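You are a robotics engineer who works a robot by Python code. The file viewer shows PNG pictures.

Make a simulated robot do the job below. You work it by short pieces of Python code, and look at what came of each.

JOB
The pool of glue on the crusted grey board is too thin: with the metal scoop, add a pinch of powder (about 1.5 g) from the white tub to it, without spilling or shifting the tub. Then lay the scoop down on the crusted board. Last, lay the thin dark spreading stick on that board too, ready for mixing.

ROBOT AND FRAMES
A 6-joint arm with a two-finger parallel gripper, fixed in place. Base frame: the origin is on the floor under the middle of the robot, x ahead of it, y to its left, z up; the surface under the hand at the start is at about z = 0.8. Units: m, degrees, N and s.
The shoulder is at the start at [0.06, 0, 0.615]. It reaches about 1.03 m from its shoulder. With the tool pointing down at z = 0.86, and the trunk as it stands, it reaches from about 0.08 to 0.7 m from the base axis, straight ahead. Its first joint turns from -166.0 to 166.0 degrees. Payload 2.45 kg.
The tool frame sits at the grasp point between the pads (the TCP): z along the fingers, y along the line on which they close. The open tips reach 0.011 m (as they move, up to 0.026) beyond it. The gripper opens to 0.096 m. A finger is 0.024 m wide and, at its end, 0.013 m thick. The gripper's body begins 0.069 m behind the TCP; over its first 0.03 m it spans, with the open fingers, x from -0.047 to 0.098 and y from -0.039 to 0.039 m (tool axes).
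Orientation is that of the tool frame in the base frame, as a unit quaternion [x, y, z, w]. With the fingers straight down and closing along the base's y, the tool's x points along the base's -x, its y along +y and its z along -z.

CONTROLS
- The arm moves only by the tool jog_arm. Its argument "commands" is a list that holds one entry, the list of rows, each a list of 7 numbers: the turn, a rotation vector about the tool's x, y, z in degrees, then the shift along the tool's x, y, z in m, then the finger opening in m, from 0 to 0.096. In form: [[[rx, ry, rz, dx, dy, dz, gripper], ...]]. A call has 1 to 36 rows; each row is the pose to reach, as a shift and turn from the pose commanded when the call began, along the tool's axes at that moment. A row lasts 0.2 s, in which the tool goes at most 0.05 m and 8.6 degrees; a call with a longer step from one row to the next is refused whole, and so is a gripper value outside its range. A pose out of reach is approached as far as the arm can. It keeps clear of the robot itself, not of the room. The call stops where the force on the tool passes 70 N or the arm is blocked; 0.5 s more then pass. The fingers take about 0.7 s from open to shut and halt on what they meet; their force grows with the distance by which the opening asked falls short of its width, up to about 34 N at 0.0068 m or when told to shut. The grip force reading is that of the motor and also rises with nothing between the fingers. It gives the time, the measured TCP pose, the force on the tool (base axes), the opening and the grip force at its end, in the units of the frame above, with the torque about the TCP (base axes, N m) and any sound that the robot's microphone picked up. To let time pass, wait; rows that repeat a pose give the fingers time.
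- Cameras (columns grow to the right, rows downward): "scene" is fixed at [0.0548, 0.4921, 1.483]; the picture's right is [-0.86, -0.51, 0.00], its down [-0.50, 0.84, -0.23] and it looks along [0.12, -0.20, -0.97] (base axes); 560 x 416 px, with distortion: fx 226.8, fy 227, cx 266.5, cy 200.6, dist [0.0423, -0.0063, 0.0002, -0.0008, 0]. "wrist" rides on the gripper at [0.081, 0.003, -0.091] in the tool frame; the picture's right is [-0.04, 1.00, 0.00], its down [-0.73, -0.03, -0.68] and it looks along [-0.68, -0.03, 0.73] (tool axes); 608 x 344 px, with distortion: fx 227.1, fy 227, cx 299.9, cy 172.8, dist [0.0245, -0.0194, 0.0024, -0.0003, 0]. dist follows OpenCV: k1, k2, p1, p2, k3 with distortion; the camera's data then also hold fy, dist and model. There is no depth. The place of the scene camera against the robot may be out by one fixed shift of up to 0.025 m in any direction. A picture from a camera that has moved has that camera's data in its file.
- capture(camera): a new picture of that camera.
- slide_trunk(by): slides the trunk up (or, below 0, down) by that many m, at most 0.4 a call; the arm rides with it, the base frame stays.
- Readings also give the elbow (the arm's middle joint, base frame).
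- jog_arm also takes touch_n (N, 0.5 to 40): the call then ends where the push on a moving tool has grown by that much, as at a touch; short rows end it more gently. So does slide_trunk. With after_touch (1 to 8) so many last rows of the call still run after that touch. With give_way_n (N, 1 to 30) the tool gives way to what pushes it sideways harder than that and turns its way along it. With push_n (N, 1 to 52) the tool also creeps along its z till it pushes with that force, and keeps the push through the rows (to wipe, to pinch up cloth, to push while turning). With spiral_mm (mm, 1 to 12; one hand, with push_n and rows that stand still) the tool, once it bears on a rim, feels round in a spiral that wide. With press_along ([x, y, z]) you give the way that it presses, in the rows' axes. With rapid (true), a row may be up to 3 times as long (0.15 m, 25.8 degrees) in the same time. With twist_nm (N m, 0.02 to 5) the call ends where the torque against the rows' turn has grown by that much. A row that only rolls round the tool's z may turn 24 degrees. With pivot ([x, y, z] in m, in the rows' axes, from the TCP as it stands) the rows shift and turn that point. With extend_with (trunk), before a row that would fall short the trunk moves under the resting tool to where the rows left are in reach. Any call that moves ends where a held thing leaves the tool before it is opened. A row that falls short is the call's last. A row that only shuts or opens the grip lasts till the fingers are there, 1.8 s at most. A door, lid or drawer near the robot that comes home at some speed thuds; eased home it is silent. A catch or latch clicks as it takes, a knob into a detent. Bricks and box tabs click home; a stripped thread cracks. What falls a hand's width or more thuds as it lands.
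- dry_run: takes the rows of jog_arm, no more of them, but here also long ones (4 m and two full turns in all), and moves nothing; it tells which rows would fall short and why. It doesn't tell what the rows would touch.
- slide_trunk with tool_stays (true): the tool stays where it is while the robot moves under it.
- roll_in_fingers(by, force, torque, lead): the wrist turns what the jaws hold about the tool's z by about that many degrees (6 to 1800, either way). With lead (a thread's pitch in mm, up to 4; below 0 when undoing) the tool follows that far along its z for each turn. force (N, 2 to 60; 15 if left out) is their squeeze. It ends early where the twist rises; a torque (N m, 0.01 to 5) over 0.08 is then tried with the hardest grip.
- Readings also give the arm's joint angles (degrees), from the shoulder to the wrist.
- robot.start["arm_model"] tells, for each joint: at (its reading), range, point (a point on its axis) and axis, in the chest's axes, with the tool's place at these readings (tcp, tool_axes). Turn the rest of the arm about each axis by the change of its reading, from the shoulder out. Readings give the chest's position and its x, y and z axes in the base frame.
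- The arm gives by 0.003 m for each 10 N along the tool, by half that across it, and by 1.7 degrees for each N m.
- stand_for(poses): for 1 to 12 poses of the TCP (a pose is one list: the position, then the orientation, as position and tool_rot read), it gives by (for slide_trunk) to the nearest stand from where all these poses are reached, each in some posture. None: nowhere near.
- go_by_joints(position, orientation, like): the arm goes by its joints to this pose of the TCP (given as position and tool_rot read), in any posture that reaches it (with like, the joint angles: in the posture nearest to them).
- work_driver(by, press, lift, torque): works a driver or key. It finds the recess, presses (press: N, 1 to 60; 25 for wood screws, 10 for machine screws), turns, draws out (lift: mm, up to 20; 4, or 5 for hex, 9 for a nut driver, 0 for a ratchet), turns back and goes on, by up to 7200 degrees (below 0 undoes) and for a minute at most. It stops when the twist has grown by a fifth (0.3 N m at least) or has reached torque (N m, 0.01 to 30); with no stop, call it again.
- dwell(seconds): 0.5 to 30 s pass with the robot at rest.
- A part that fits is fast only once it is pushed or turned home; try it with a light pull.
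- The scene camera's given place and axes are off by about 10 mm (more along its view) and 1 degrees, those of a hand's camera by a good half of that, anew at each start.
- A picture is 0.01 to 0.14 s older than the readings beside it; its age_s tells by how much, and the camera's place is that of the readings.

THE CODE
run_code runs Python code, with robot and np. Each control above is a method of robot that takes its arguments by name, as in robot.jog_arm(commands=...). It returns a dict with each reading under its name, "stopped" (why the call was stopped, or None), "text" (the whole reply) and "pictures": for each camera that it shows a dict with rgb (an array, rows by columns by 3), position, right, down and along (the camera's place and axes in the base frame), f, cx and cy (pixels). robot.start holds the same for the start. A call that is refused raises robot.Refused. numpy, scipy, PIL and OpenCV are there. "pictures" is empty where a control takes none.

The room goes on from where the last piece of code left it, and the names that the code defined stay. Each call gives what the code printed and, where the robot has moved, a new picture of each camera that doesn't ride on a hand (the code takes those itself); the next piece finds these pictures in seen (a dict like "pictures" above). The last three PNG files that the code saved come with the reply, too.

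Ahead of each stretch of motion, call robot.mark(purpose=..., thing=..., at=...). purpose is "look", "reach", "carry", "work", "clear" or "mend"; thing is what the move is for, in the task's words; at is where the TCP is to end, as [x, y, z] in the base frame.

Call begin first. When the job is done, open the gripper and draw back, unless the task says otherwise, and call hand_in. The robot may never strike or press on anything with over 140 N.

Request:
begin()

```text
The code runs in /workdir/runs/start0.
time_s: 0.0
position: [0.3849, 0.1611, 1.0]
tool_rot: [0.0, 1.0, 0.0, 0.002]
force: [-1.3, 0.6, 0.3]
moment: [0.0, 0.01, -0.01]
width: 0.0962
gripper_force: 0.0
joint angles: [-26.4, -2.0, 0.0, 68.5, 0.0, 113.5, 26.5]
elbow: [0.0835, 0.0097, 1.033]
trunk travel left (down, up): [-0.15, 0.0]
chest position: [0.0002, 0.0006, 0.614]
chest axes: [[1.0, 0.0004, 0.0], [-0.0004, 1.0, -0.0001], [0.0, 0.0001, 1.0]]
at 0 s; pictures: scene
```

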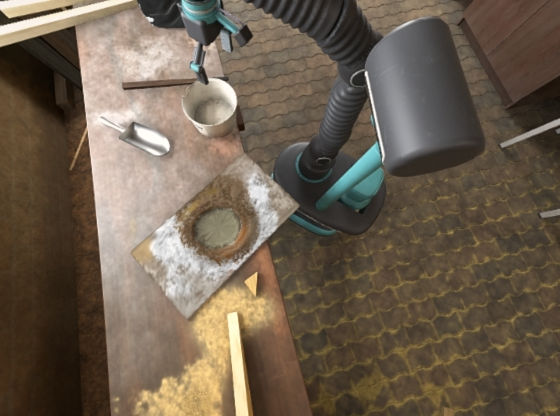

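```python
from PIL import Image
import cv2
print(robot.start.keys())
print(robot.start['arm_model'])
s=robot.capture(camera='scene'); w=robot.capture(camera='wrist')
S=s['pictures']['scene']; W=w['pictures']['wrist']
for P in (S,W):
    print({k:v for k,v in P.items() if k!='rgb'})
def save(P,name,sc=2,box=None):
    im=Image.fromarray(P['rgb'])
    if box: im=im.crop(box)
    im=im.resize((int(im.width*sc),int(im.height*sc)),Image.BICUBIC)
    im.save(name)
save(S,'s.png',4,(70,0,320,330)); save(W,'w.png',2.5)
S0=S;W0=W
```

```text
dict_keys(['stopped', 'text', 'time_s', 'position', 'tool_rot', 'force', 'moment', 'width', 'gripper_force', 'joint angles', 'elbow', 'trunk travel left (down, up)', 'chest position', 'chest axes', 'pictures', 'arm_model'])
{'at': [-26.43, -2.03, 0.0, 68.47, -0.02, 113.49, 26.47], 'range': [[-164.0, 164.0], [-84.0, 118.0], [0.0, 0.0], [2.0, 147.0], [-164.0, 164.0], [-115.0, 115.0], [-172.0, 172.0]], 'point': [[0.06, -0.0001, -0.1749], [0.06, -0.0001, 0.0001], [0.056, -0.0021, 0.1248], [0.0826, 0.0111, 0.4172], [0.1692, 0.0541, 0.5031], [0.3835, 0.1606, 0.6075], [0.3836, 0.1607, 0.5375]], 'axis': [[0.0, 0.0001, -1.0], [-0.4451, 0.8955, 0.0001], [0.0, 0.0, 0.0], [-0.4451, 0.8955, 0.0001], [0.8208, 0.408, 0.3998], [-0.445, 0.8955, -0.0002], [0.0013, 0.0004, -1.0]], 'slides': [False, False, False, False, False, False, False], 'tcp': [0.3838, 0.1607, 0.3859], 'tool_axes': [[-1.0, 0.0008, -0.0013], [0.0008, 1.0, 0.0004], [0.0013, 0.0004, -1.0]]}
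{'position': array([0.0548, 0.4921, 1.483 ]), 'right': array([-0.8605, -0.5095,  0.    ]), 'down': array([-0.4958,  0.8372, -0.2308]), 'along': array([ 0.1176, -0.1986, -0.973 ]), 'f': 226.8, 'cx': 266.5, 'cy': 200.6, 'fy': 227.0, 'dist': array([ 0.0423, -0.0063,  0.0002, -0.0008,  0.    ]), 'model': 'radial', 'age_s': 0.056}
{'position': array([0.3028, 0.1651, 1.092 ]), 'right': array([ 4.070e-02,  9.992e-01, -2.000e-04]), 'down': array([ 0.7339, -0.0298,  0.6786]), 'along': array([ 0.678 , -0.0277, -0.7345]), 'f': 227.1, 'cx': 299.9, 'cy': 172.8, 'fy': 227.0, 'dist': array([ 0.0245, -0.0194,  0.0024, -0.0003,  0.    ]), 'model': 'radial', 'age_s': 0.04}
at 0 s; pictures: s.png, w.png
```

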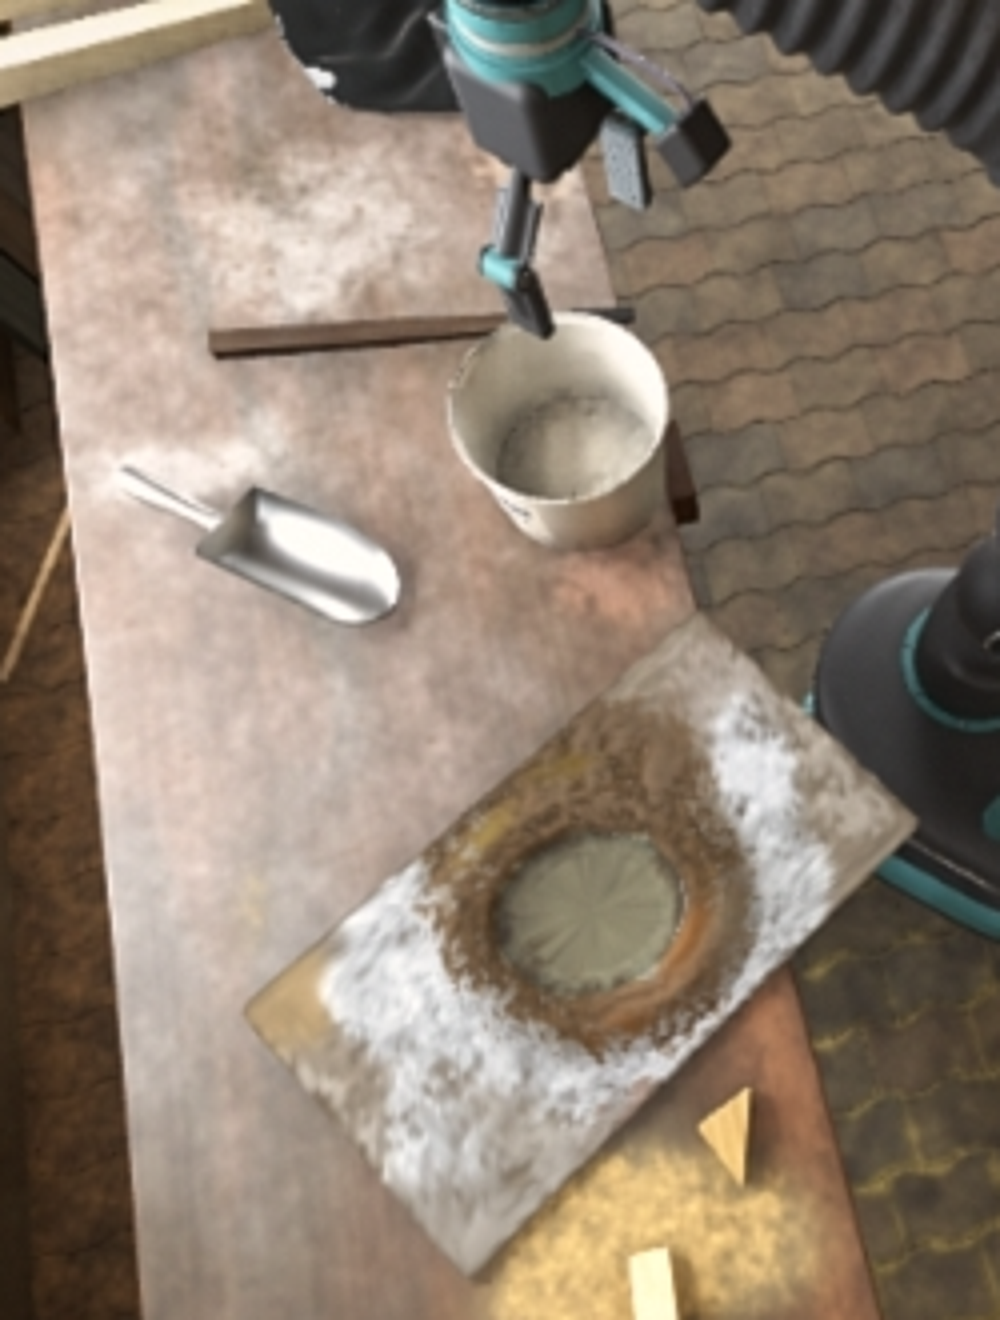

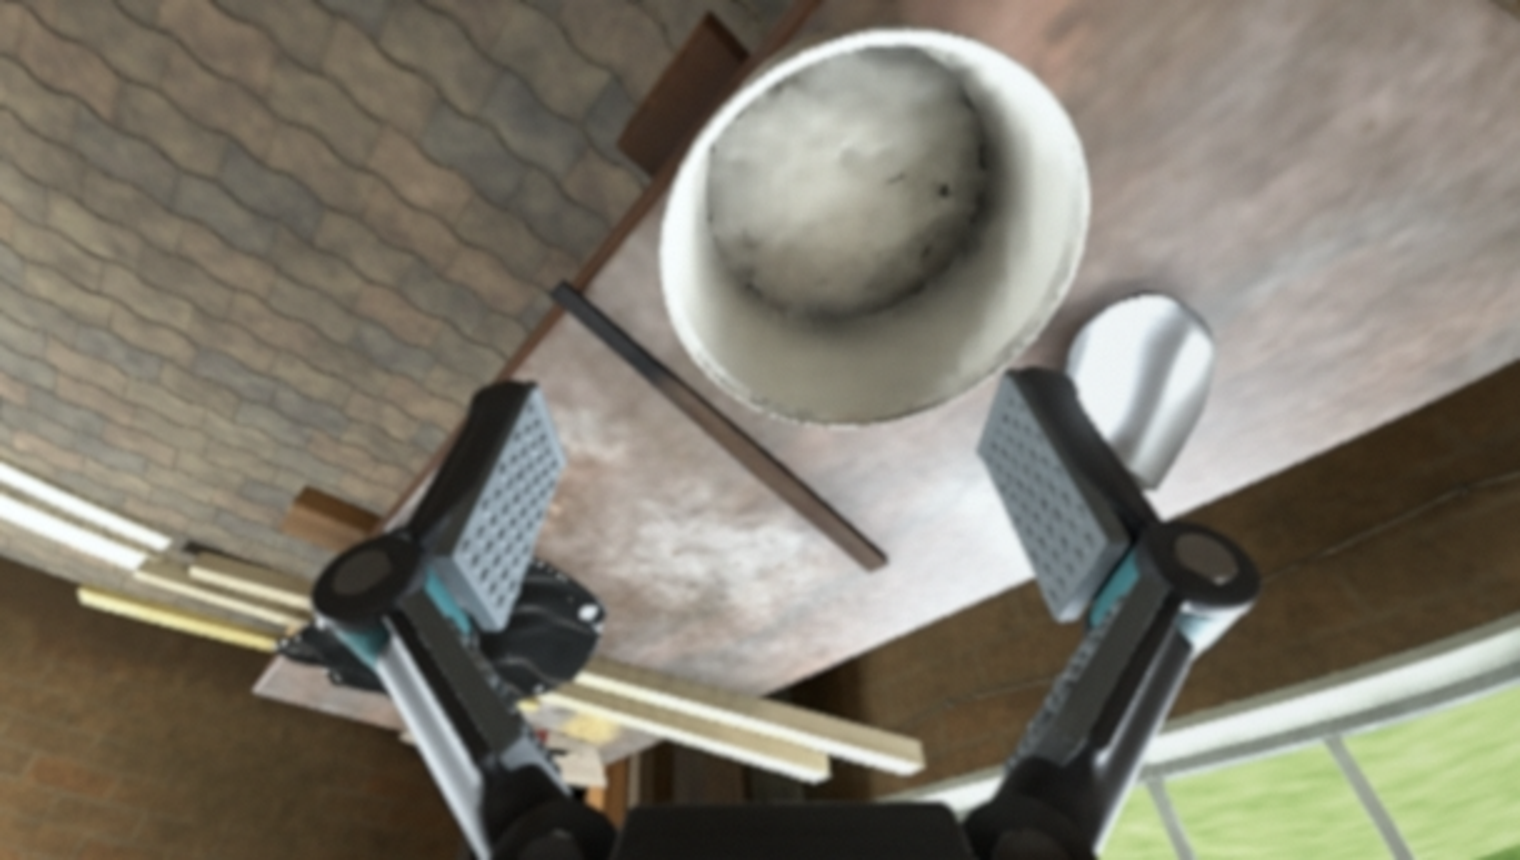

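```python
from scipy.spatial.transform import Rotation as R
from scipy.optimize import least_squares
np.set_printoptions(precision=4,suppress=True,linewidth=150)
def Kd(P): return np.array([[P['f'],0,P['cx']],[0,P['fy'],P['cy']],[0,0,1.]]),np.array(P['dist'],float)
def ray(P,uv):
    K,d=Kd(P); n=cv2.undistortPointsIter(np.array([[uv]],float),K,d,None,None,(3,50,1e-9))[0,0]
    v=n[0]*np.array(P['right'])+n[1]*np.array(P['down'])+np.array(P['along'])
    return np.array(P['position']),v/np.linalg.norm(v)
def onz(P,uv,z):
    o,v=ray(P,uv); return o+v*(z-o[2])/v[2]
def proj(P,X):
    X=np.atleast_2d(X)-np.array(P['position']); M=np.array([P['right'],P['down'],P['along']])
    K,d=Kd(P); return cv2.projectPoints((X@M.T).astype(float),np.zeros(3),np.zeros(3),K,d)[0][:,0]
def tri(obs):
    A=np.zeros((3,3));b=np.zeros(3);rs=[]
    for P,uv in obs:
        o,v=ray(P,uv);M=np.eye(3)-np.outer(v,v);A+=M;b+=M@o;rs.append((o,M))
    X=np.linalg.solve(A,b)
    return X,[round(float(np.linalg.norm(M@(X-o))),4) for o,M in rs]
def crop(P,name,box,sc,pts=None,grid=10):
    im=Image.fromarray(P['rgb']).crop(box); im=np.array(im.resize((im.width*sc,im.height*sc),Image.BICUBIC))
    f=lambda u,v:(int(round((u-box[0]+.5)*sc-.5)),int(round((v-box[1]+.5)*sc-.5)))
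    if grid:
        for u in range(-(-box[0]//grid)*grid,box[2],grid):
            x,_=f(u,0);cv2.line(im,(x,0),(x,8),(255,255,0),1);cv2.putText(im,str(u),(x-12,20),0,.4,(255,255,0),1)
            for v in range(-(-box[1]//grid)*grid,box[3],grid): cv2.circle(im,f(u,v),1,(0,255,255),-1)
        for v in range(-(-box[1]//grid)*grid,box[3],grid):
            _,y=f(0,v);cv2.line(im,(0,y),(8,y),(255,255,0),1);cv2.putText(im,str(v),(10,y+4),0,.4,(255,255,0),1)
    if pts is not None:
        for u,v in pts:
            if abs(u)<3000 and abs(v)<3000: cv2.circle(im,f(u,v),2,(255,0,0),-1)
    Image.fromarray(im).save(name)
def avg(cam,n=6):
    Ps=[robot.capture(camera=cam)['pictures'][cam] for i in range(n)]
    P=dict(Ps[-1]);P['rgb']=np.mean([p['rgb'].astype(float) for p in Ps],0).round().astype(np.uint8);return P
S0=avg('scene');W0=avg('wrist')
crop(S0,'a.png',(90,100,190,170),12)
crop(S0,'b.png',(110,60,260,150),9)
crop(W0,'c.png',(200,0,500,240),5,grid=20)
```

```text
at 0 s; pictures: a.png, b.png, c.png
```

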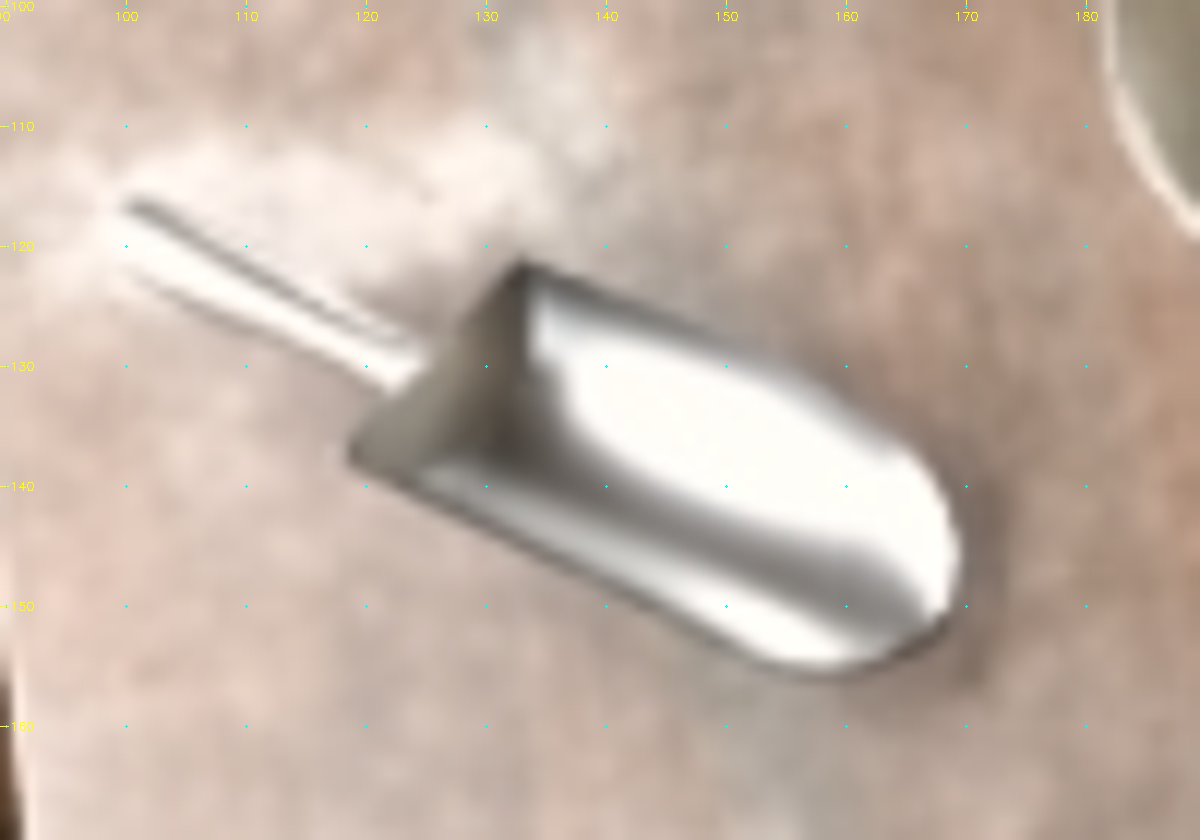

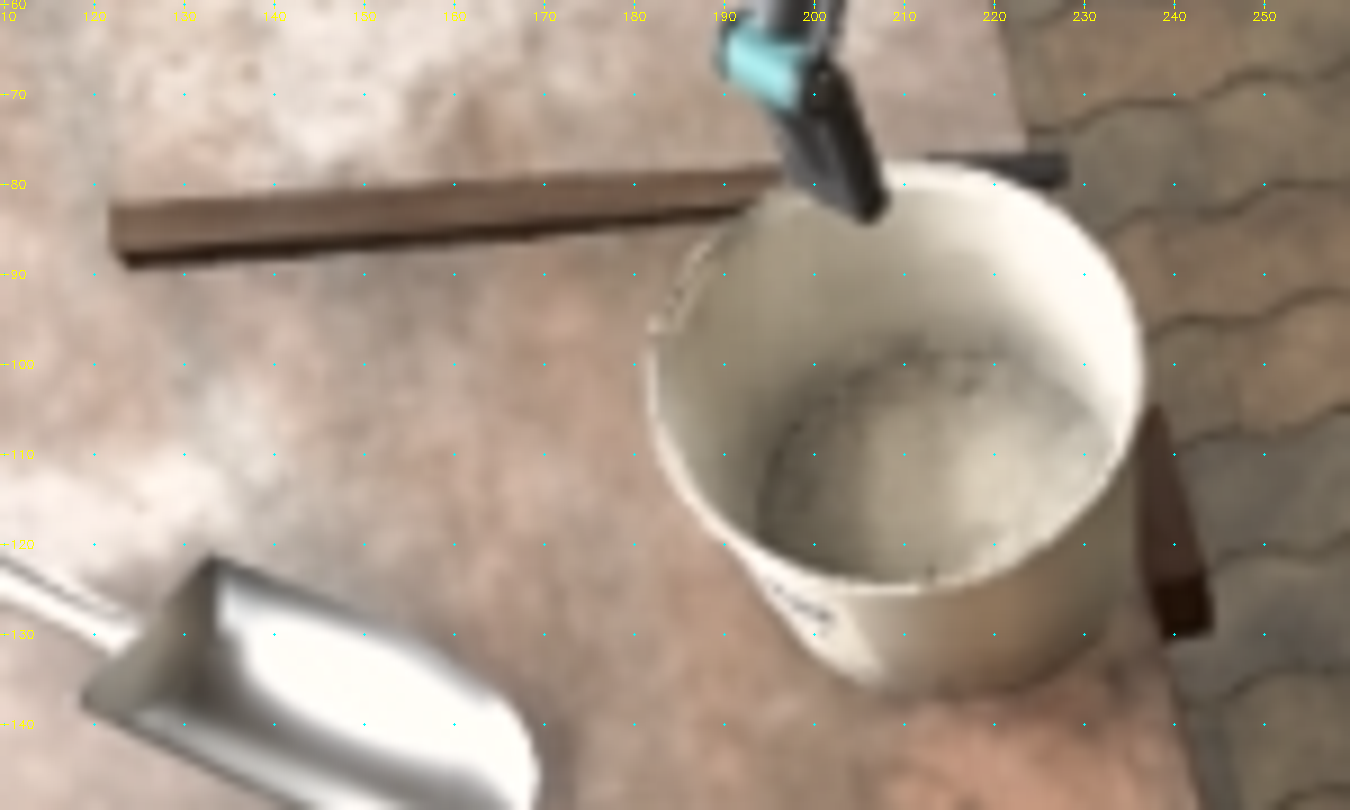

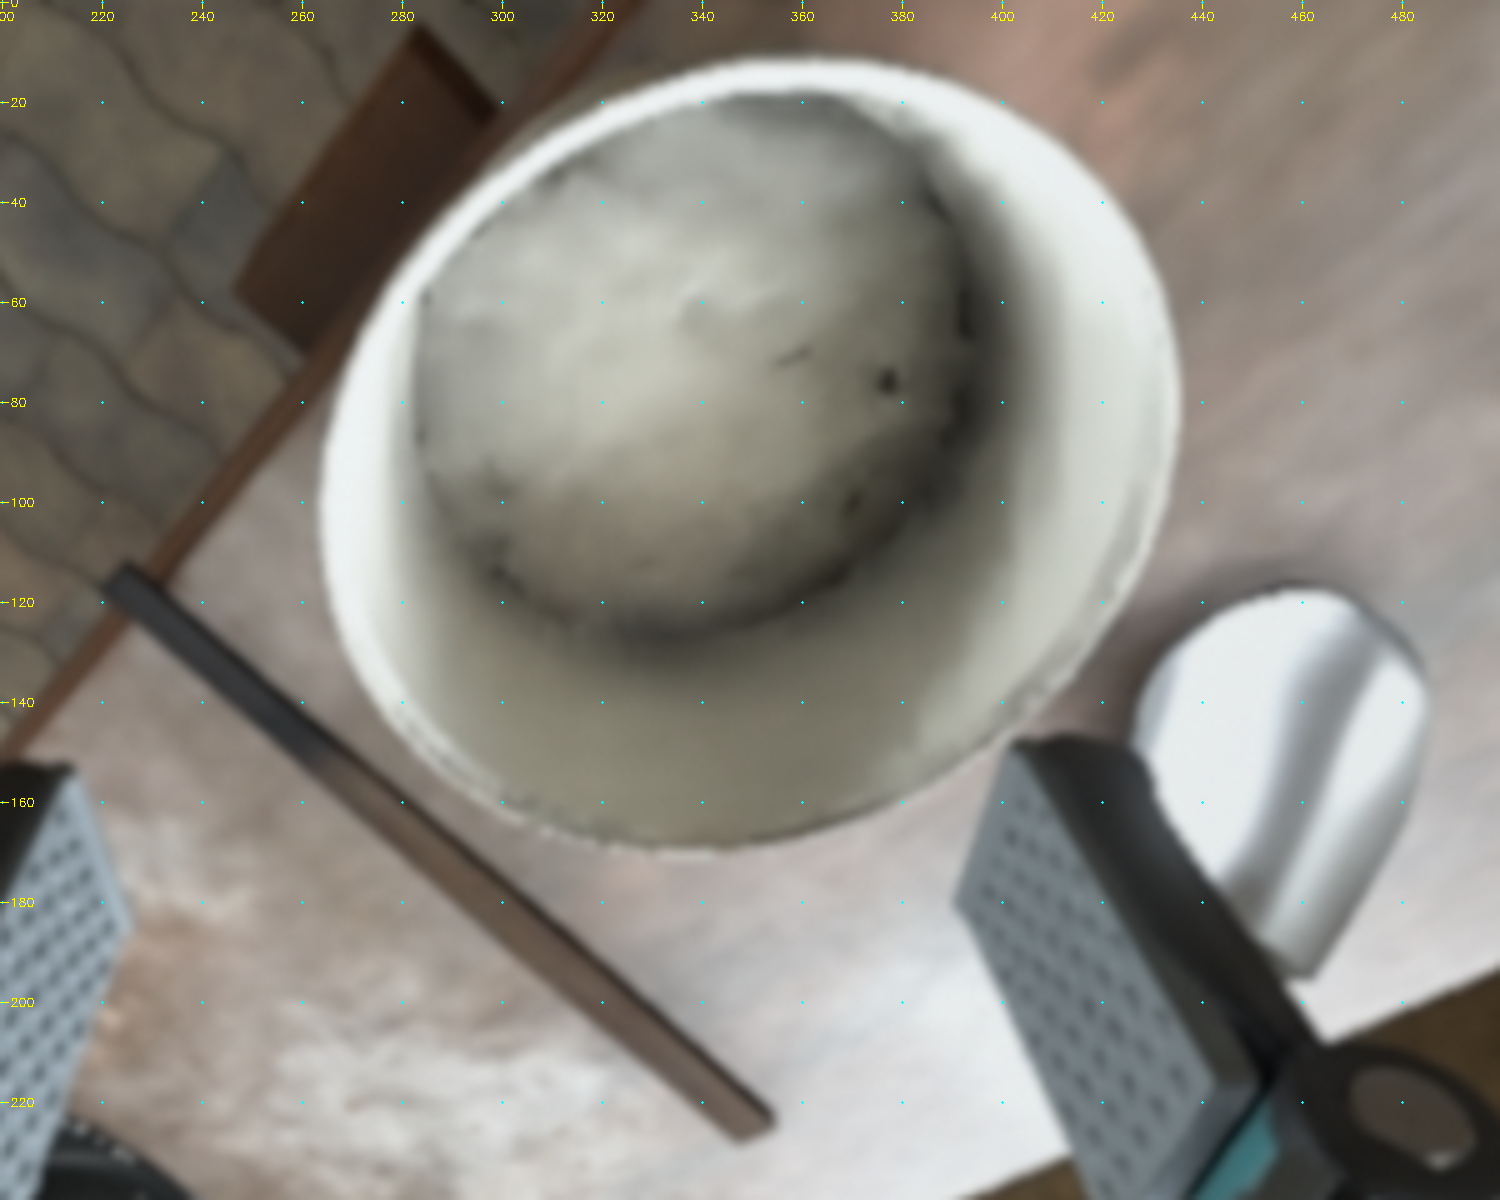

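```python
print('stick far top corner A',tri([(S0,(121.7,82.5)),(W0,(347.5,228))]))
print('stick far bottom corner B',tri([(S0,(123.3,89.5)),(W0,(355,224))]))
print('stick near corner',tri([(S0,(228,76.5)),(W0,(220,117))]))
print('scoop back corner',tri([(S0,(118.5,137.5)),(W0,(461.5,195.5))]))
print('block corner',tri([(S0,(238.5,104.5)),(W0,(246,58))]))
print('block corner',tri([(S0,(244.5,129.5)),(W0,(284,4.5))]))
print('spot',tri([(S0,(213,123)),(W0,(377,76))]))
print('finger tip L',proj(S0,[[0.3849,0.1611+0.048+0.006,0.989],[0.3849,0.1611-0.048-0.006,0.989]]))
print('finger tip W',proj(W0,[[0.3849+a,0.1611+b,0.989] for a in (-.012,.012) for b in (-.048,.048)]))
rimS=[(181.5,100),(183,110),(190,119.5),(200,124.5),(210,125.7),(220,123.8),(230,116.5),(236.5,101),(234.5,91),(230,85),(220,79),(210,77.3),(186,88.5)]
rimW=[(263.5,100),(266,80),(280,53),(300,33.5),(320,21),(340,13.5),(360,11),(380,13),(400,21),(420,38),(432,60),(435.7,80),(433.5,100),(425,121),(400,147),(380,159.5),(360,167),(340,171),(320,169.5),(300,163),(280,148),(266,122)]
powW=[(282.5,70),(283.5,90),(289,104),(299,115),(315,124),(333,126.5),(350,123),(367,115),(383,100),(391,84),(393,62),(388,42)]
powS=[(194,118),(195,111),(200,104),(208,99.5),(217,98.5),(225,101),(232,107)]
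def circ(P,pts,z):
    X=np.array([onz(P,p,z) for p in pts])[:,:2]
    r=least_squares(lambda q:np.linalg.norm(X-q[:2],axis=1)-q[2],[*X.mean(0),.07])
    return r.x,np.std(r.fun).round(5)
for z in (.88,.90,.91,.92,.93,.94,.96):
    print('rim',z,circ(S0,rimS,z),circ(W0,rimW,z))
for z in (.80,.82,.83,.84,.85,.86):
    print('pow',z,circ(S0,powS,z),circ(W0,powW,z))
for n,uv,z in [('handle end',(99.5,119),.82),('handle root',(124,130),.82),('bc1',(133,121.3),.835),('bc2',(118.5,137.5),.835),('tip',(168,150),.805),
  ('b1',(131,253),.81),('b2',(244.5,153),.81),('b3',(299,205),.81),('b4',(188,319),.81),('pool',(217.3,228),.81)]:
    print(n,onz(S0,uv,z))
crop(S0,'a.png',(120,140,310,330),6)
crop(S0,'b.png',(160,0,270,100),10)
```

```text
stick far top corner A (array([0.7657, 0.2532, 0.7976]), [0.0101, 0.0101])
stick far bottom corner B (array([0.7496, 0.2698, 0.7955]), [0.0077, 0.0077])
stick near corner (array([0.4478, 0.062 , 0.8383]), [0.0083, 0.0083])
scoop back corner (array([0.6091, 0.4232, 0.8411]), [0.0092, 0.0092])
block corner (array([0.3955, 0.0962, 0.7784]), [0.0069, 0.0069])
block corner (array([0.3461, 0.1466, 0.732 ]), [0.0058, 0.0058])
spot (array([0.3911, 0.239 , 0.8605]), [0.0024, 0.0024])
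finger tip L [[209.3232  87.9836]
 [232.4295  56.6194]]
finger tip W [[210.1494 142.0112]
 [387.3359 136.0177]
 [222.1303 174.0168]
 [378.6323 169.3313]]
rim 0.88 (array([0.4335, 0.1915, 0.0826]), np.float64(0.00055)) (array([0.4145, 0.2072, 0.0829]), np.float64(0.00093))
rim 0.9 (array([0.4209, 0.2015, 0.0798]), np.float64(0.00054)) (array([0.4039, 0.2032, 0.0751]), np.float64(0.00084))
rim 0.91 (array([0.4147, 0.2065, 0.0784]), np.float64(0.00053)) (array([0.3987, 0.2012, 0.0712]), np.float64(0.0008))
rim 0.92 (array([0.4084, 0.2115, 0.0771]), np.float64(0.00052)) (array([0.3934, 0.1992, 0.0673]), np.float64(0.00076))
rim 0.93 (array([0.4021, 0.2164, 0.0757]), np.float64(0.00051)) (array([0.3881, 0.1972, 0.0634]), np.float64(0.00071))
rim 0.94 (array([0.3958, 0.2214, 0.0743]), np.float64(0.0005)) (array([0.3829, 0.1953, 0.0595]), np.float64(0.00067))
rim 0.96 (array([0.3833, 0.2314, 0.0716]), np.float64(0.00048)) (array([0.3723, 0.1913, 0.0516]), np.float64(0.00058))
pow 0.8 (array([0.4371, 0.1913, 0.0679]), np.float64(0.00032)) (array([0.413 , 0.2073, 0.0691]), np.float64(0.00087))
pow 0.82 (array([0.4259, 0.2001, 0.0659]), np.float64(0.00031)) (array([0.4055, 0.2044, 0.0644]), np.float64(0.00081))
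pow 0.83 (array([0.4203, 0.2046, 0.0649]), np.float64(0.00031)) (array([0.4017, 0.203 , 0.062 ]), np.float64(0.00078))
pow 0.84 (array([0.4147, 0.209 , 0.0639]), np.float64(0.00031)) (array([0.3979, 0.2015, 0.0597]), np.float64(0.00075))
pow 0.85 (array([0.4091, 0.2134, 0.0629]), np.float64(0.0003)) (array([0.3942, 0.2001, 0.0573]), np.float64(0.00072))
pow 0.86 (array([0.4035, 0.2178, 0.062 ]), np.float64(0.0003)) (array([0.3904, 0.1986, 0.0549]), np.float64(0.00069))
handle end [0.7303 0.398  0.82  ]
handle root [0.6417 0.3891 0.82  ]
bc1 [0.6236 0.3532 0.835 ]
bc2 [0.6266 0.4201 0.835 ]
tip [0.4937 0.3712 0.805 ]
b1 [0.3898 0.6828 0.81  ]
b2 [0.2765 0.256  0.81  ]
b3 [0.0443 0.3163 0.81  ]
b4 [0.151  0.7416 0.81  ]
pool [0.2189 0.5004 0.81  ]
at 0 s; pictures: a.png, b.png
```

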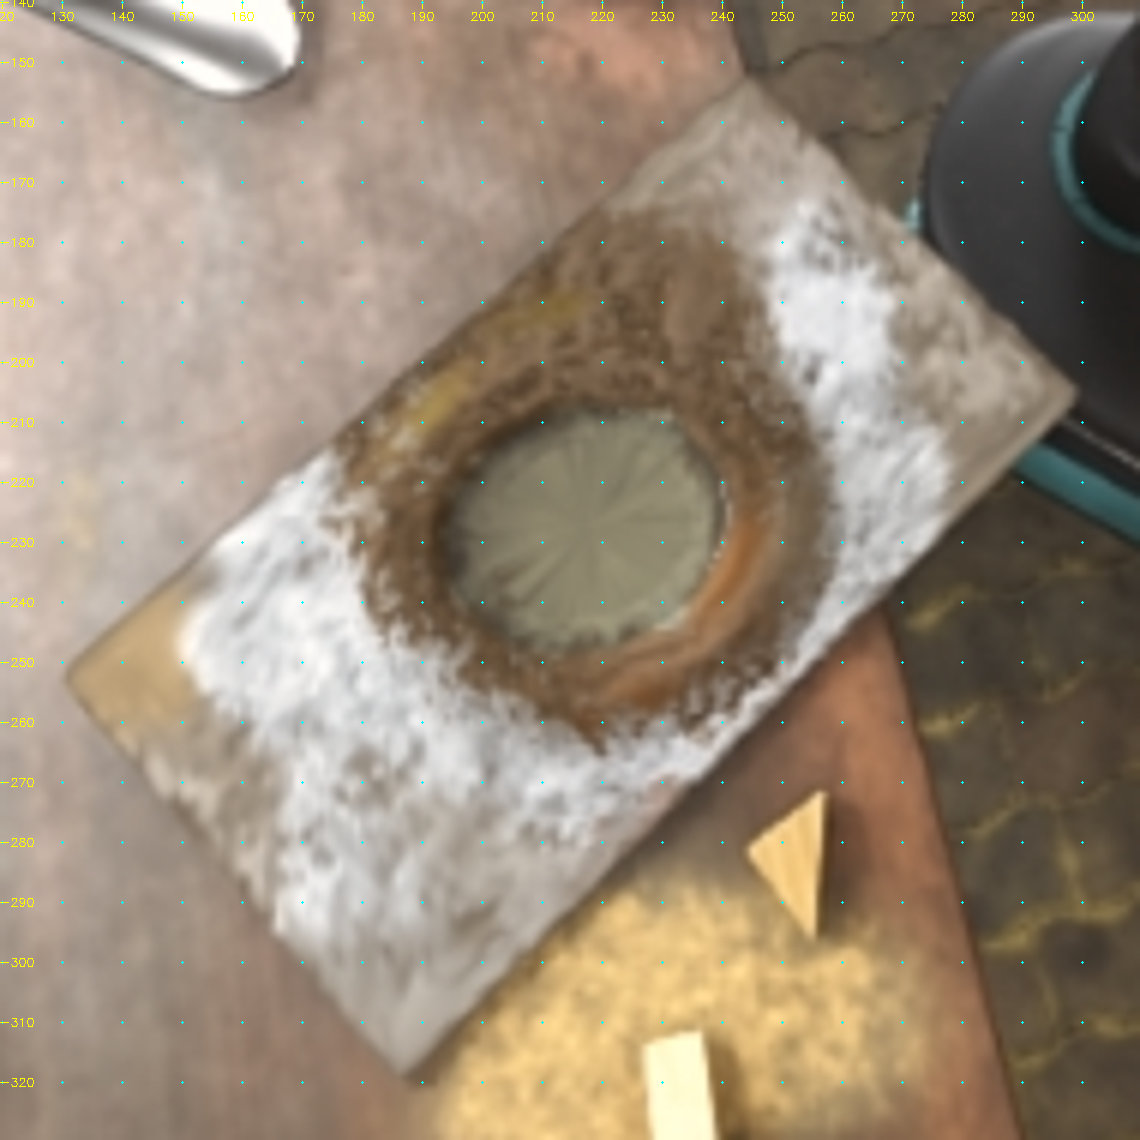

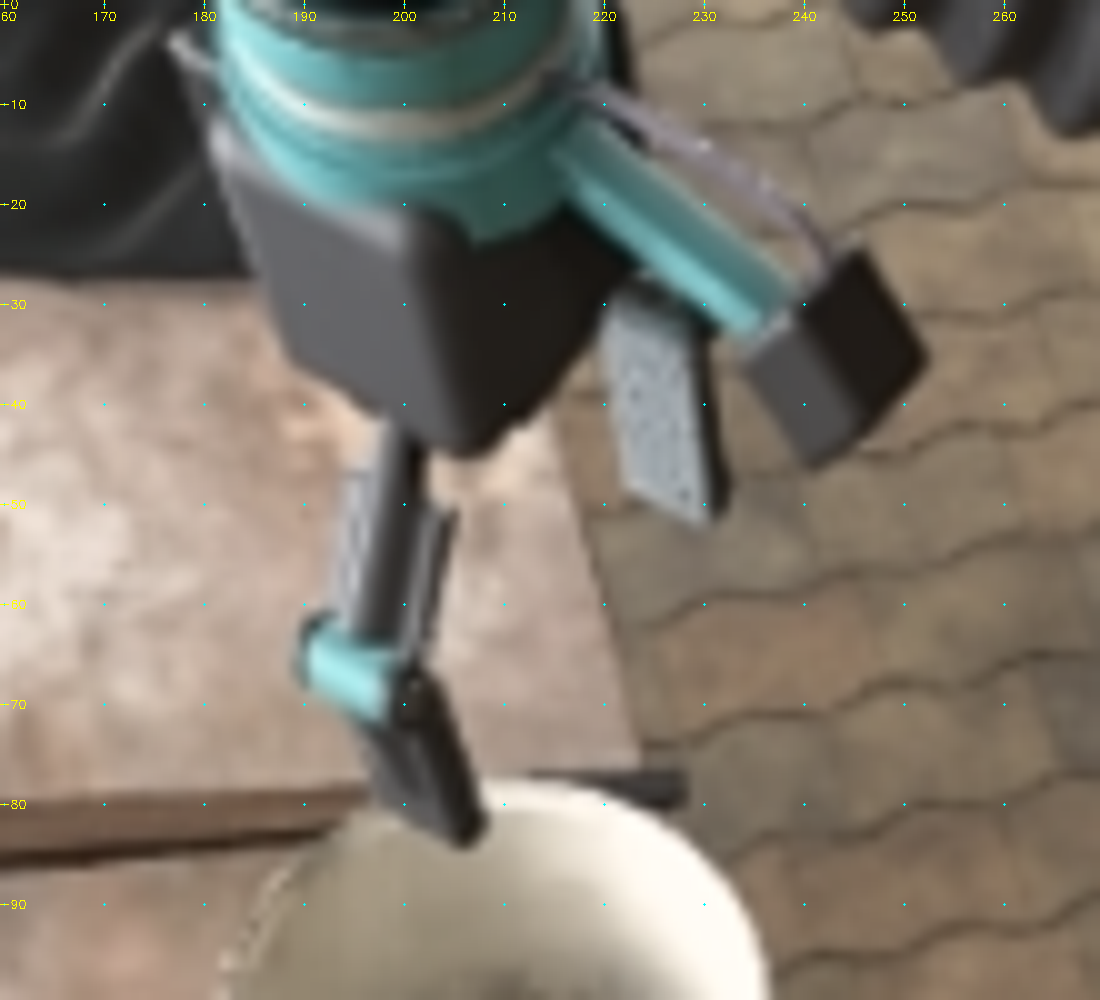

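```python
crop(W0,'a.png',(150,135,270,270),8)
crop(W0,'b.png',(370,130,490,265),8)
AM=robot.start['arm_model']; CH=np.array(robot.start['chest position'])
def fk(q):
    T=np.eye(4)
    for i in range(7):
        a=np.array(AM['axis'][i]); 
        if np.linalg.norm(a)<.5: continue
        a=a/np.linalg.norm(a);p=np.array(AM['point'][i]);Rm=R.from_rotvec(a*np.radians(q[i]-AM['at'][i])).as_matrix()
        M=np.eye(4);M[:3,:3]=Rm;M[:3,3]=p-Rm@p;T=T@M
        if i==1: el=(T@np.r_[AM['point'][3],1])[:3]+CH
        if i==3: wr=(T@np.r_[AM['point'][5],1])[:3]+CH
    return (T@np.r_[AM['tcp'],1])[:3]+CH,R.from_matrix(T[:3,:3]@np.array(AM['tool_axes']).T),el,wr
IDX=[0,1,3,4,5,6];RG=np.array(AM['range'])[IDX]
def ik(p,Rt,q0):
    def full(x): q=np.zeros(7);q[IDX]=x;return q
    def f(x):
        a,b,_,_=fk(full(x));return np.r_[(a-p)*1000,(b*Rt.inv()).as_rotvec()*300]
    r=least_squares(f,np.clip(np.array(q0)[IDX],RG[:,0]+.01,RG[:,1]-.01),bounds=(RG[:,0],RG[:,1]))
    return full(r.x),float(np.linalg.norm(r.fun))
Rdown=R.from_quat([0,1,0,0])
def ori(yaw,pitch=0,roll=0):
    # yaw: heading of tool -x (camera's look / scoop tip); pitch>0: that direction tilts down; roll about heading
    return R.from_euler('ZYX',[yaw,pitch,roll],degrees=True)*Rdown
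for x in (.63,.645,.66):
  for z in (.825,.90):
    for pit in (0,-5,-10,-15):
        q,e=ik(np.array([x,.395,z]),ori(186,-pit),[-33,40,0,20,0,110,-150]);print(x,z,-pit,q.round(0),round(e,1),ori(186,-pit).apply([0,0,1]))
```

```text
0.63 0.825 0 [ -35.   52.    0.   12.   -0.  115. -151.] 10.9 [ 0.  0. -1.]
0.63 0.825 5 [ -35.   48.    0.   19.   -3.  108. -151.] 0.0 [ 0.0867  0.0091 -0.9962]
0.63 0.825 10 [ -36.   40.    0.   35.   -5.   96. -151.] 0.0 [ 0.1727  0.0182 -0.9848]
0.63 0.825 15 [ -37.   35.    0.   44.   -8.   87. -149.] 0.0 [ 0.2574  0.0271 -0.9659]
0.63 0.9 0 [ -35.   47.    0.   13.   -0.  115. -151.] 47.0 [ 0.  0. -1.]
0.63 0.9 5 [ -36.   47.    0.   11.   -3.  113. -152.] 34.5 [ 0.0867  0.0091 -0.9962]
0.63 0.9 10 [ -36.   47.    0.   11.   -5.  111. -152.] 21.8 [ 0.1727  0.0182 -0.9848]
0.63 0.9 15 [ -37.   47.    0.   11.   -8.  108. -152.] 8.9 [ 0.2574  0.0271 -0.9659]
0.645 0.825 0 [ -34.   53.    0.   11.   -0.  114. -152.] 19.7 [ 0.  0. -1.]
0.645 0.825 5 [ -35.   52.    0.   11.   -3.  111. -152.] 7.1 [ 0.0867  0.0091 -0.9962]
0.645 0.825 10 [ -36.   45.    0.   27.   -5.  100. -152.] 0.0 [ 0.1727  0.0182 -0.9848]
0.645 0.825 15 [ -36.   38.    0.   39.   -8.   90. -150.] 0.0 [ 0.2574  0.0271 -0.9659]
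0.645 0.9 0 [ -34.   48.    0.   11.   -0.  115. -152.] 55.3 [ 0.  0. -1.]
0.645 0.9 5 [ -35.   48.    0.   11.   -3.  112. -153.] 42.7 [ 0.0867  0.0091 -0.9962]
0.645 0.9 10 [ -36.   47.    0.   11.   -5.  109. -153.] 29.9 [ 0.1727  0.0182 -0.9848]
0.645 0.9 15 [ -36.   47.    0.   11.   -8.  107. -153.] 16.7 [ 0.2574  0.0271 -0.9659]
0.66 0.825 0 [ -33.   53.    0.   11.   -0.  113. -153.] 28.7 [ 0.  0. -1.]
0.66 0.825 5 [ -34.   53.    0.   11.   -3.  110. -153.] 15.9 [ 0.0867  0.0091 -0.9962]
0.66 0.825 10 [ -35.   52.    0.   11.   -5.  107. -153.] 2.8 [ 0.1727  0.0182 -0.9848]
0.66 0.825 15 [ -36.   42.    0.   32.   -7.   93. -152.] 0.0 [ 0.2574  0.0271 -0.9659]
0.66 0.9 0 [ -33.   48.    0.   11.   -0.  114. -153.] 63.8 [ 0.  0. -1.]
0.66 0.9 5 [ -34.   48.    0.   11.   -3.  111. -153.] 51.0 [ 0.0867  0.0091 -0.9962]
0.66 0.9 10 [ -35.   48.    0.   11.   -5.  108. -153.] 38.0 [ 0.1727  0.0182 -0.9848]
0.66 0.9 15 [ -36.   47.    0.   11.   -8.  105. -154.] 24.7 [ 0.2574  0.0271 -0.9659]
at 0 s; pictures: a.png, b.png
```

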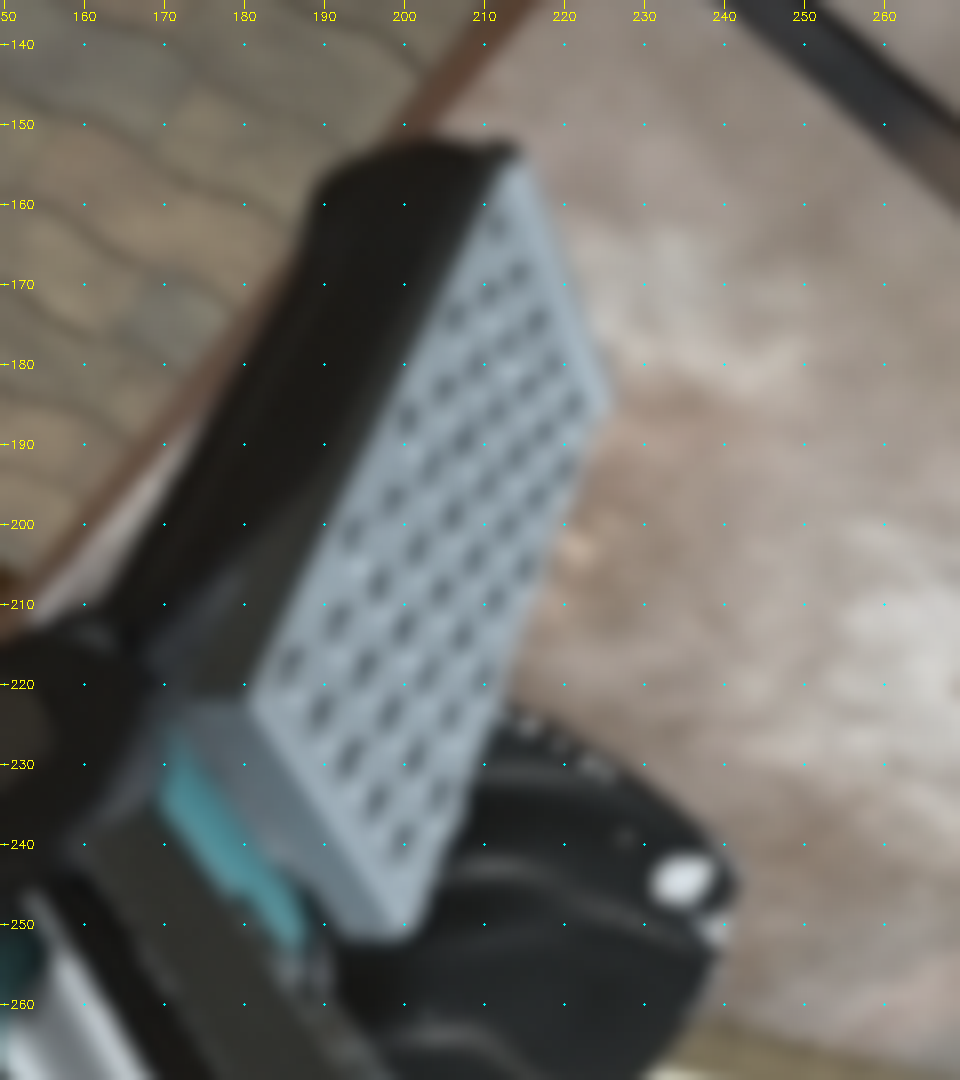

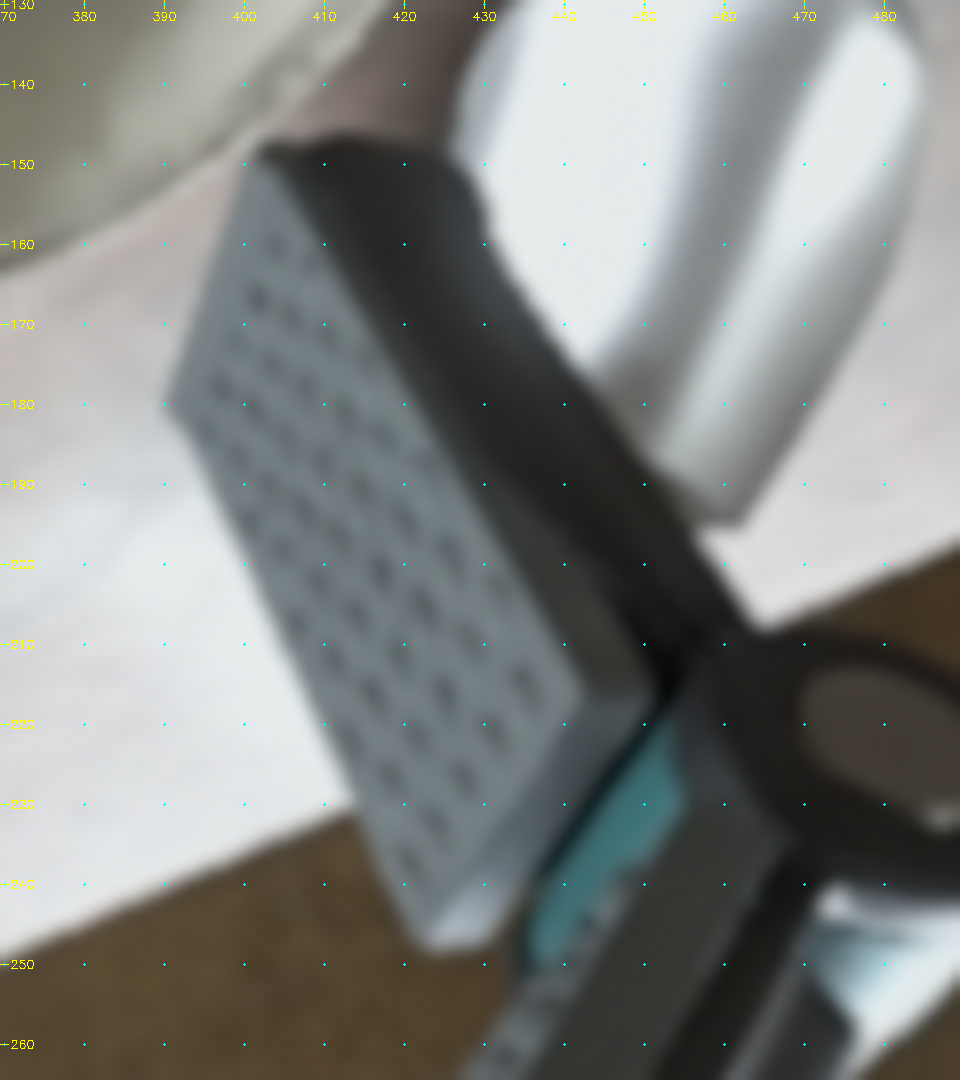

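```python
def camM(P):
    M=np.array([P['right'],P['down'],P['along']]).T;U,_,V=np.linalg.svd(M);return U@V
p0=np.array(robot.start['position']);R0=R.from_quat(robot.start['tool_rot'])
Mc=R0.as_matrix().T@camM(W0); tc=R0.inv().apply(W0['position']-p0); print(Mc.T,tc)
def corr(P,d):
    M=camM(P);Q=dict(P);Q['position']=np.array(P['position'])+M@d[:3];M2=M@R.from_rotvec(d[3:]).as_matrix()
    Q['right'],Q['down'],Q['along']=M2.T;return Q
padW={(-1,1,1):(214.5,152.5),(-1,-1,1):(226.5,185),(-1,1,0):(180.5,222.5),(-1,-1,0):(201,252),(1,1,1):(401.5,147.5),(1,-1,1):(390,180),(1,1,0):(442.5,217),(1,-1,0):(422.5,249)}
padS={(-1,1,1):(230.3,52.7),(-1,-1,1):(222,48),(1,1,1):(208.5,81.5)}
def padpt(k,g,w=.0962): return np.array([k[1]*g[0],k[0]*w/2,g[1] if k[2] else g[2]])
common=[((121.7,82.5),(347.5,228)),((123.3,89.5),(355,224)),((228,76.5),(220,117)),((118.5,137.5),(461.5,195.5)),((238.5,104.5),(246,58)),((213,123),(377,76))]
X0=np.array([tri([(S0,a),(W0,b)])[0] for a,b in common])
def circres(P,pts,c):
    out=[]
    for p in pts:
        X=onz(P,p,c[2]);out.append((np.linalg.norm(X[:2]-c[:2])-c[3])/np.linalg.norm(X-P['position'])*227)
    return out
def res(x):
    dw,ds,g,rim,pw,X=x[:6],x[6:12],x[12:15],x[15:19],x[19:21],x[21:].reshape(-1,3)
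    Wc,Sc=corr(W0,dw),corr(S0,ds);r=[]
    for k,uv in padW.items(): r+=list((proj(Wc,p0+R0.apply(padpt(k,g)))[0]-uv)/.7)
    for k,uv in padS.items(): r+=list((proj(Sc,p0+R0.apply(padpt(k,g)))[0]-uv)/.7)
    for (a,b),Xi in zip(common,X): r+=list((proj(Sc,Xi)[0]-a)/.7)+list((proj(Wc,Xi)[0]-b)/1)
    r+=circres(Sc,rimS,rim)+circres(Wc,rimW,rim)
    c=np.r_[rim[:2],pw]; r+=list(np.array(circres(Sc,powS,c)+circres(Wc,powW,c))/2)
    r+=list(dw[:3]/.005)+list(dw[3:]/.01)+list(ds[:3]/.018)+list(ds[3:]/.017)+[(g[0]-.0115)/.001,(g[1]-.011)/.001,(X[1,2]-.8)/.005]
    return np.array(r)
sol=least_squares(res,np.r_[np.zeros(12),.011,.011,-.027,.4,.2,.9,.075,.84,.06,X0.ravel()],x_scale=.01)
x=sol.x;print(np.sqrt(np.mean(sol.fun**2)));sd=np.sqrt(np.diag(np.linalg.inv(sol.jac.T@sol.jac)))
print('dw',x[:6],sd[:6],'\nds',x[6:12],sd[6:12],'\ng',x[12:15],'\nrim',x[15:19],sd[15:19],'pow',x[19:21],sd[19:21],'\n',x[21:].reshape(-1,3))
print(sol.fun[:46].round(1))
DW,DS,G=x[:6],x[6:12],x[12:15]
Sc=corr(S0,DS)
for n,uv,z in [('handle end',(99.5,119),.825),('handle root',(124,130),.825),('bc1',(133,121.3),.835),('bc2',(118.5,137.5),.835),('tip',(168,150),.805),
  ('b1',(131,253),.81),('b2',(244.5,153),.81),('b3',(299,205),.81),('b4',(188,319),.81),('pool',(217.3,228),.81)]:
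    print(n,onz(Sc,uv,z))
```

```text
[[-0.0407  0.9992  0.0003]
 [-0.7366 -0.0298 -0.6757]
 [-0.6751 -0.0277  0.7372]] [ 0.0817  0.004  -0.0923]
0.7366177552586971
dw [-0.005  -0.0055  0.0069  0.0025  0.0022 -0.0035] [0.0007 0.0009 0.0008 0.0051 0.0053 0.0024] 
ds [-0.0052 -0.0029  0.0246 -0.0074  0.0191  0.0049] [0.0061 0.0062 0.0083 0.0086 0.0079 0.0069] 
g [ 0.0115  0.0105 -0.0327] 
rim [0.4065 0.1996 0.8856 0.0772] [0.0019 0.0008 0.0032 0.0012] pow [0.8086 0.0648] [0.0056 0.0019] 
 [[0.7344 0.2479 0.7982]
 [0.7171 0.2636 0.7977]
 [0.4606 0.0398 0.7895]
 [0.5934 0.4132 0.8335]
 [0.4001 0.0794 0.7322]
 [0.3897 0.2354 0.8428]]
[-0.8 -0.  -1.5 -1.6  1.3 -0.2  0.6  1.7  1.  -0.6  2.2 -0.4 -1.1 -0.1 -1.4  0.6 -0.  -0.6  0.4  0.1  0.4  0.4  0.2  0.5 -0.2  0.6  0.  -0.7  0.5
 -0.4  0.2  0.1  0.   0.1  0.5  0.6 -0.1  0.8  0.7  0.   0.2  0.3 -3.  -1.2 -0.4 -1.6]
handle end [0.6859 0.3917 0.825 ]
handle root [0.6039 0.3837 0.825 ]
bc1 [0.5907 0.3492 0.835 ]
bc2 [0.5939 0.4127 0.835 ]
tip [0.4693 0.3666 0.805 ]
b1 [0.3734 0.6652 0.81  ]
b2 [0.2623 0.2571 0.81  ]
b3 [0.0398 0.316  0.81  ]
b4 [0.1462 0.725  0.81  ]
pool [0.2093 0.4924 0.81  ]
at 0 s; pictures: none, as the robot has not moved
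```

```python
from scipy.spatial.transform import Slerp, RotationSpline
from scipy.interpolate import PchipInterpolator, CubicSpline
st={'p':p0.copy(),'R':R0,'g':.096,'last':robot.start}
def rows_of(poses):
    return [[*map(float,np.degrees((st['R'].inv()*Rr).as_rotvec())),*map(float,st['R'].inv().apply(np.array(p)-st['p'])),float(g)] for p,Rr,g in poses]
def path(wps,v=.03,w=7.5,nmin=2):
    P=[st['p']]+[np.array(a[0],float) for a in wps];Rs=[st['R']]+[a[1] for a in wps];Gs=[st['g']]+[a[2] for a in wps]
    T=np.r_[0,np.cumsum([max(np.linalg.norm(P[i+1]-P[i])/v,np.degrees((Rs[i].inv()*Rs[i+1]).magnitude())/w,.3) for i in range(len(wps))])]
    fp=PchipInterpolator(T,np.array(P));fr=Slerp(T,R.concatenate(Rs))
    n=max(int(np.ceil(T[-1]+1.2)),nmin)
    sp=np.minimum(1,np.minimum(np.arange(1,n+1),np.arange(n,0,-1))*.45);ts=np.minimum(np.cumsum(sp)/sp.sum()*T[-1],T[-1])
    return [(fp(t),fr(t),float(np.interp(t,T,Gs))) for t in ts]
def brief(r): print({k:r.get(k) for k in ('stopped','time_s','position','tool_rot','force','moment','width','gripper_force','joint angles','trunk travel left (down, up)')})
def run(poses,**kw):
    r=robot.jog_arm(commands=[rows_of(poses)],**kw);st['last']=r
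    if r['stopped']: st['p']=np.array(r['position']);st['R']=R.from_quat(r['tool_rot']);st['g']=poses[-1][2]
    else: st['p'],st['R'],st['g']=np.array(poses[-1][0]),poses[-1][1],poses[-1][2]
    print(r['text']);print('err',np.array(r['position'])-poses[-1][0],np.degrees((R.from_quat(r['tool_rot'])*poses[-1][1].inv()).as_rotvec()).round(2))
    return r
def dry(poses): print(len(poses),robot.dry_run(commands=[rows_of(poses)])['text'])
def joints(poses,k=3):
    q=np.array(st['last']['joint angles'])
    for i,(p,Rr,g) in enumerate(poses):
        q,e=ik(p,Rr,q)
        if i%k==0 or i==len(poses)-1 or e>1: print(i,p.round(3),q.round(0),round(e,1),'elbow',fk(q)[2].round(2),'wrist',fk(q)[3].round(2))
VW={};VS={}
def snap(name):
    W=avg('wrist');S=avg('scene')
    Rt=R.from_matrix(camM(W)@Mc.T);pt=np.array(W['position'])-Rt.apply(tc)
    W=dict(corr(W,DW),raw=W,pt=pt,Rt=Rt,width=st['last']['width']);S=dict(corr(S,DS),raw=S,pt=pt,Rt=Rt,width=st['last']['width'])
    VW[name]=W;VS[name]=S;return W,S
VW['0']=dict(corr(W0,DW),raw=W0,pt=p0,Rt=R0,width=.0962);VS['0']=dict(corr(S0,DS),raw=S0,pt=p0,Rt=R0,width=.0962)
def lean(deg,az): return R.from_rotvec(np.radians(deg)*np.array([np.sin(np.radians(az)),-np.cos(np.radians(az)),0]))
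Ra=lean(14,6)*ori(100);print(Ra.apply([0,0,1]))
pa=np.array([.56,.345,.935])
pl=path([(pa,Ra,.08)]);joints(pl);dry(pl)
def virt(p,Rr):
    M=Rr.as_matrix()@Mc;P=dict(W0);P['position']=p+Rr.apply(tc);P['right'],P['down'],P['along']=M.T;return corr(P,DW)
print(proj(virt(pa,Ra),[[.686,.392,.825],[.6,.384,.825],[.47,.367,.805],[.594,.413,.835],[.21,.49,.81]]))
```

```text
[ 0.2406  0.0253 -0.9703]
0 [0.391 0.167 0.998] [-27.  -1.   0.  68.  -1. 113.  24.] 0.0 elbow [0.09 0.01 1.03] wrist [0.39 0.17 1.22]
3 [0.428 0.206 0.984] [-31.   4.   0.  64.  -4. 110.   5.] 0.0 elbow [0.12 0.04 1.03] wrist [0.41 0.21 1.21]
6 [0.466 0.246 0.97 ] [-34.  10.   0.  59.  -6. 106. -14.] 0.0 elbow [0.15 0.06 1.02] wrist [0.44 0.26 1.19]
9 [0.504 0.287 0.956] [-36.  16.   0.  54.  -8. 103. -34.] 0.0 elbow [0.18 0.09 1.  ] wrist [0.47 0.29 1.17]
12 [0.543 0.327 0.941] [-37.  23.   0.  46.  -8. 100. -55.] 0.0 elbow [0.22 0.12 0.98] wrist [0.49 0.33 1.16]
14 [0.56  0.345 0.935] [-37.  26.   0.  42.  -7. 100. -65.] 0.0 elbow [0.23 0.13 0.97] wrist [0.51 0.34 1.15]
15 every row is in reach
[[207.8112 108.9807]
 [286.9593 122.4764]
 [424.7822 130.0367]
 [287.0927 152.4576]
 [583.6812 269.7191]]
at 0 s; pictures: scene
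```

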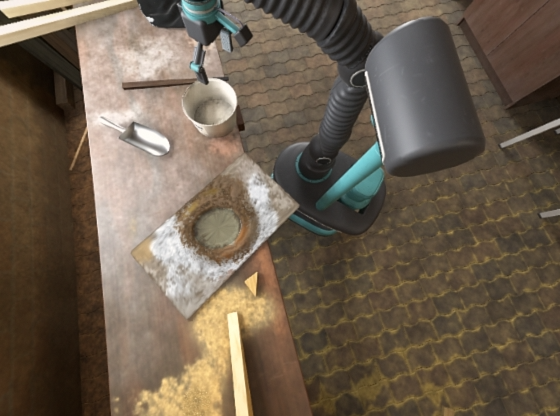

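```python
robot.mark(purpose='reach',thing='metal scoop',at=[.632,.386,.825])
r=run(pl)
W,S=snap('1')
crop(W,'a.png',(0,0,608,344),3,grid=50)
crop(W,'b.png',(180,60,460,180),6,grid=10)
```

```text
time_s: 3.6
position: [0.5599, 0.3434, 0.9347]
tool_rot: [0.761, -0.638, 0.085, -0.086]
force: [0.3, -0.4, 0.2]
moment: [0.01, -0.01, -0.03]
width: 0.0801
gripper_force: 0.1
joint angles: [-37.1, 26.1, 0.0, 42.1, -7.3, 99.8, -64.9]
elbow: [0.2345, 0.1332, 0.971]
joints allow a turn about the tool's z of: [230.0, -100.0]
trunk travel left (down, up): [-0.15, 0.0]
chest position: [0.0002, 0.0007, 0.614]
chest axes: [[1.0, 0.0, -0.0001], [0.0, 1.0, -0.0002], [0.0001, 0.0002, 1.0]]
err [-0.0001 -0.0016 -0.0003] [-0.18  0.1   0.03]
at 4 s; pictures: scene, a.png, b.png
```

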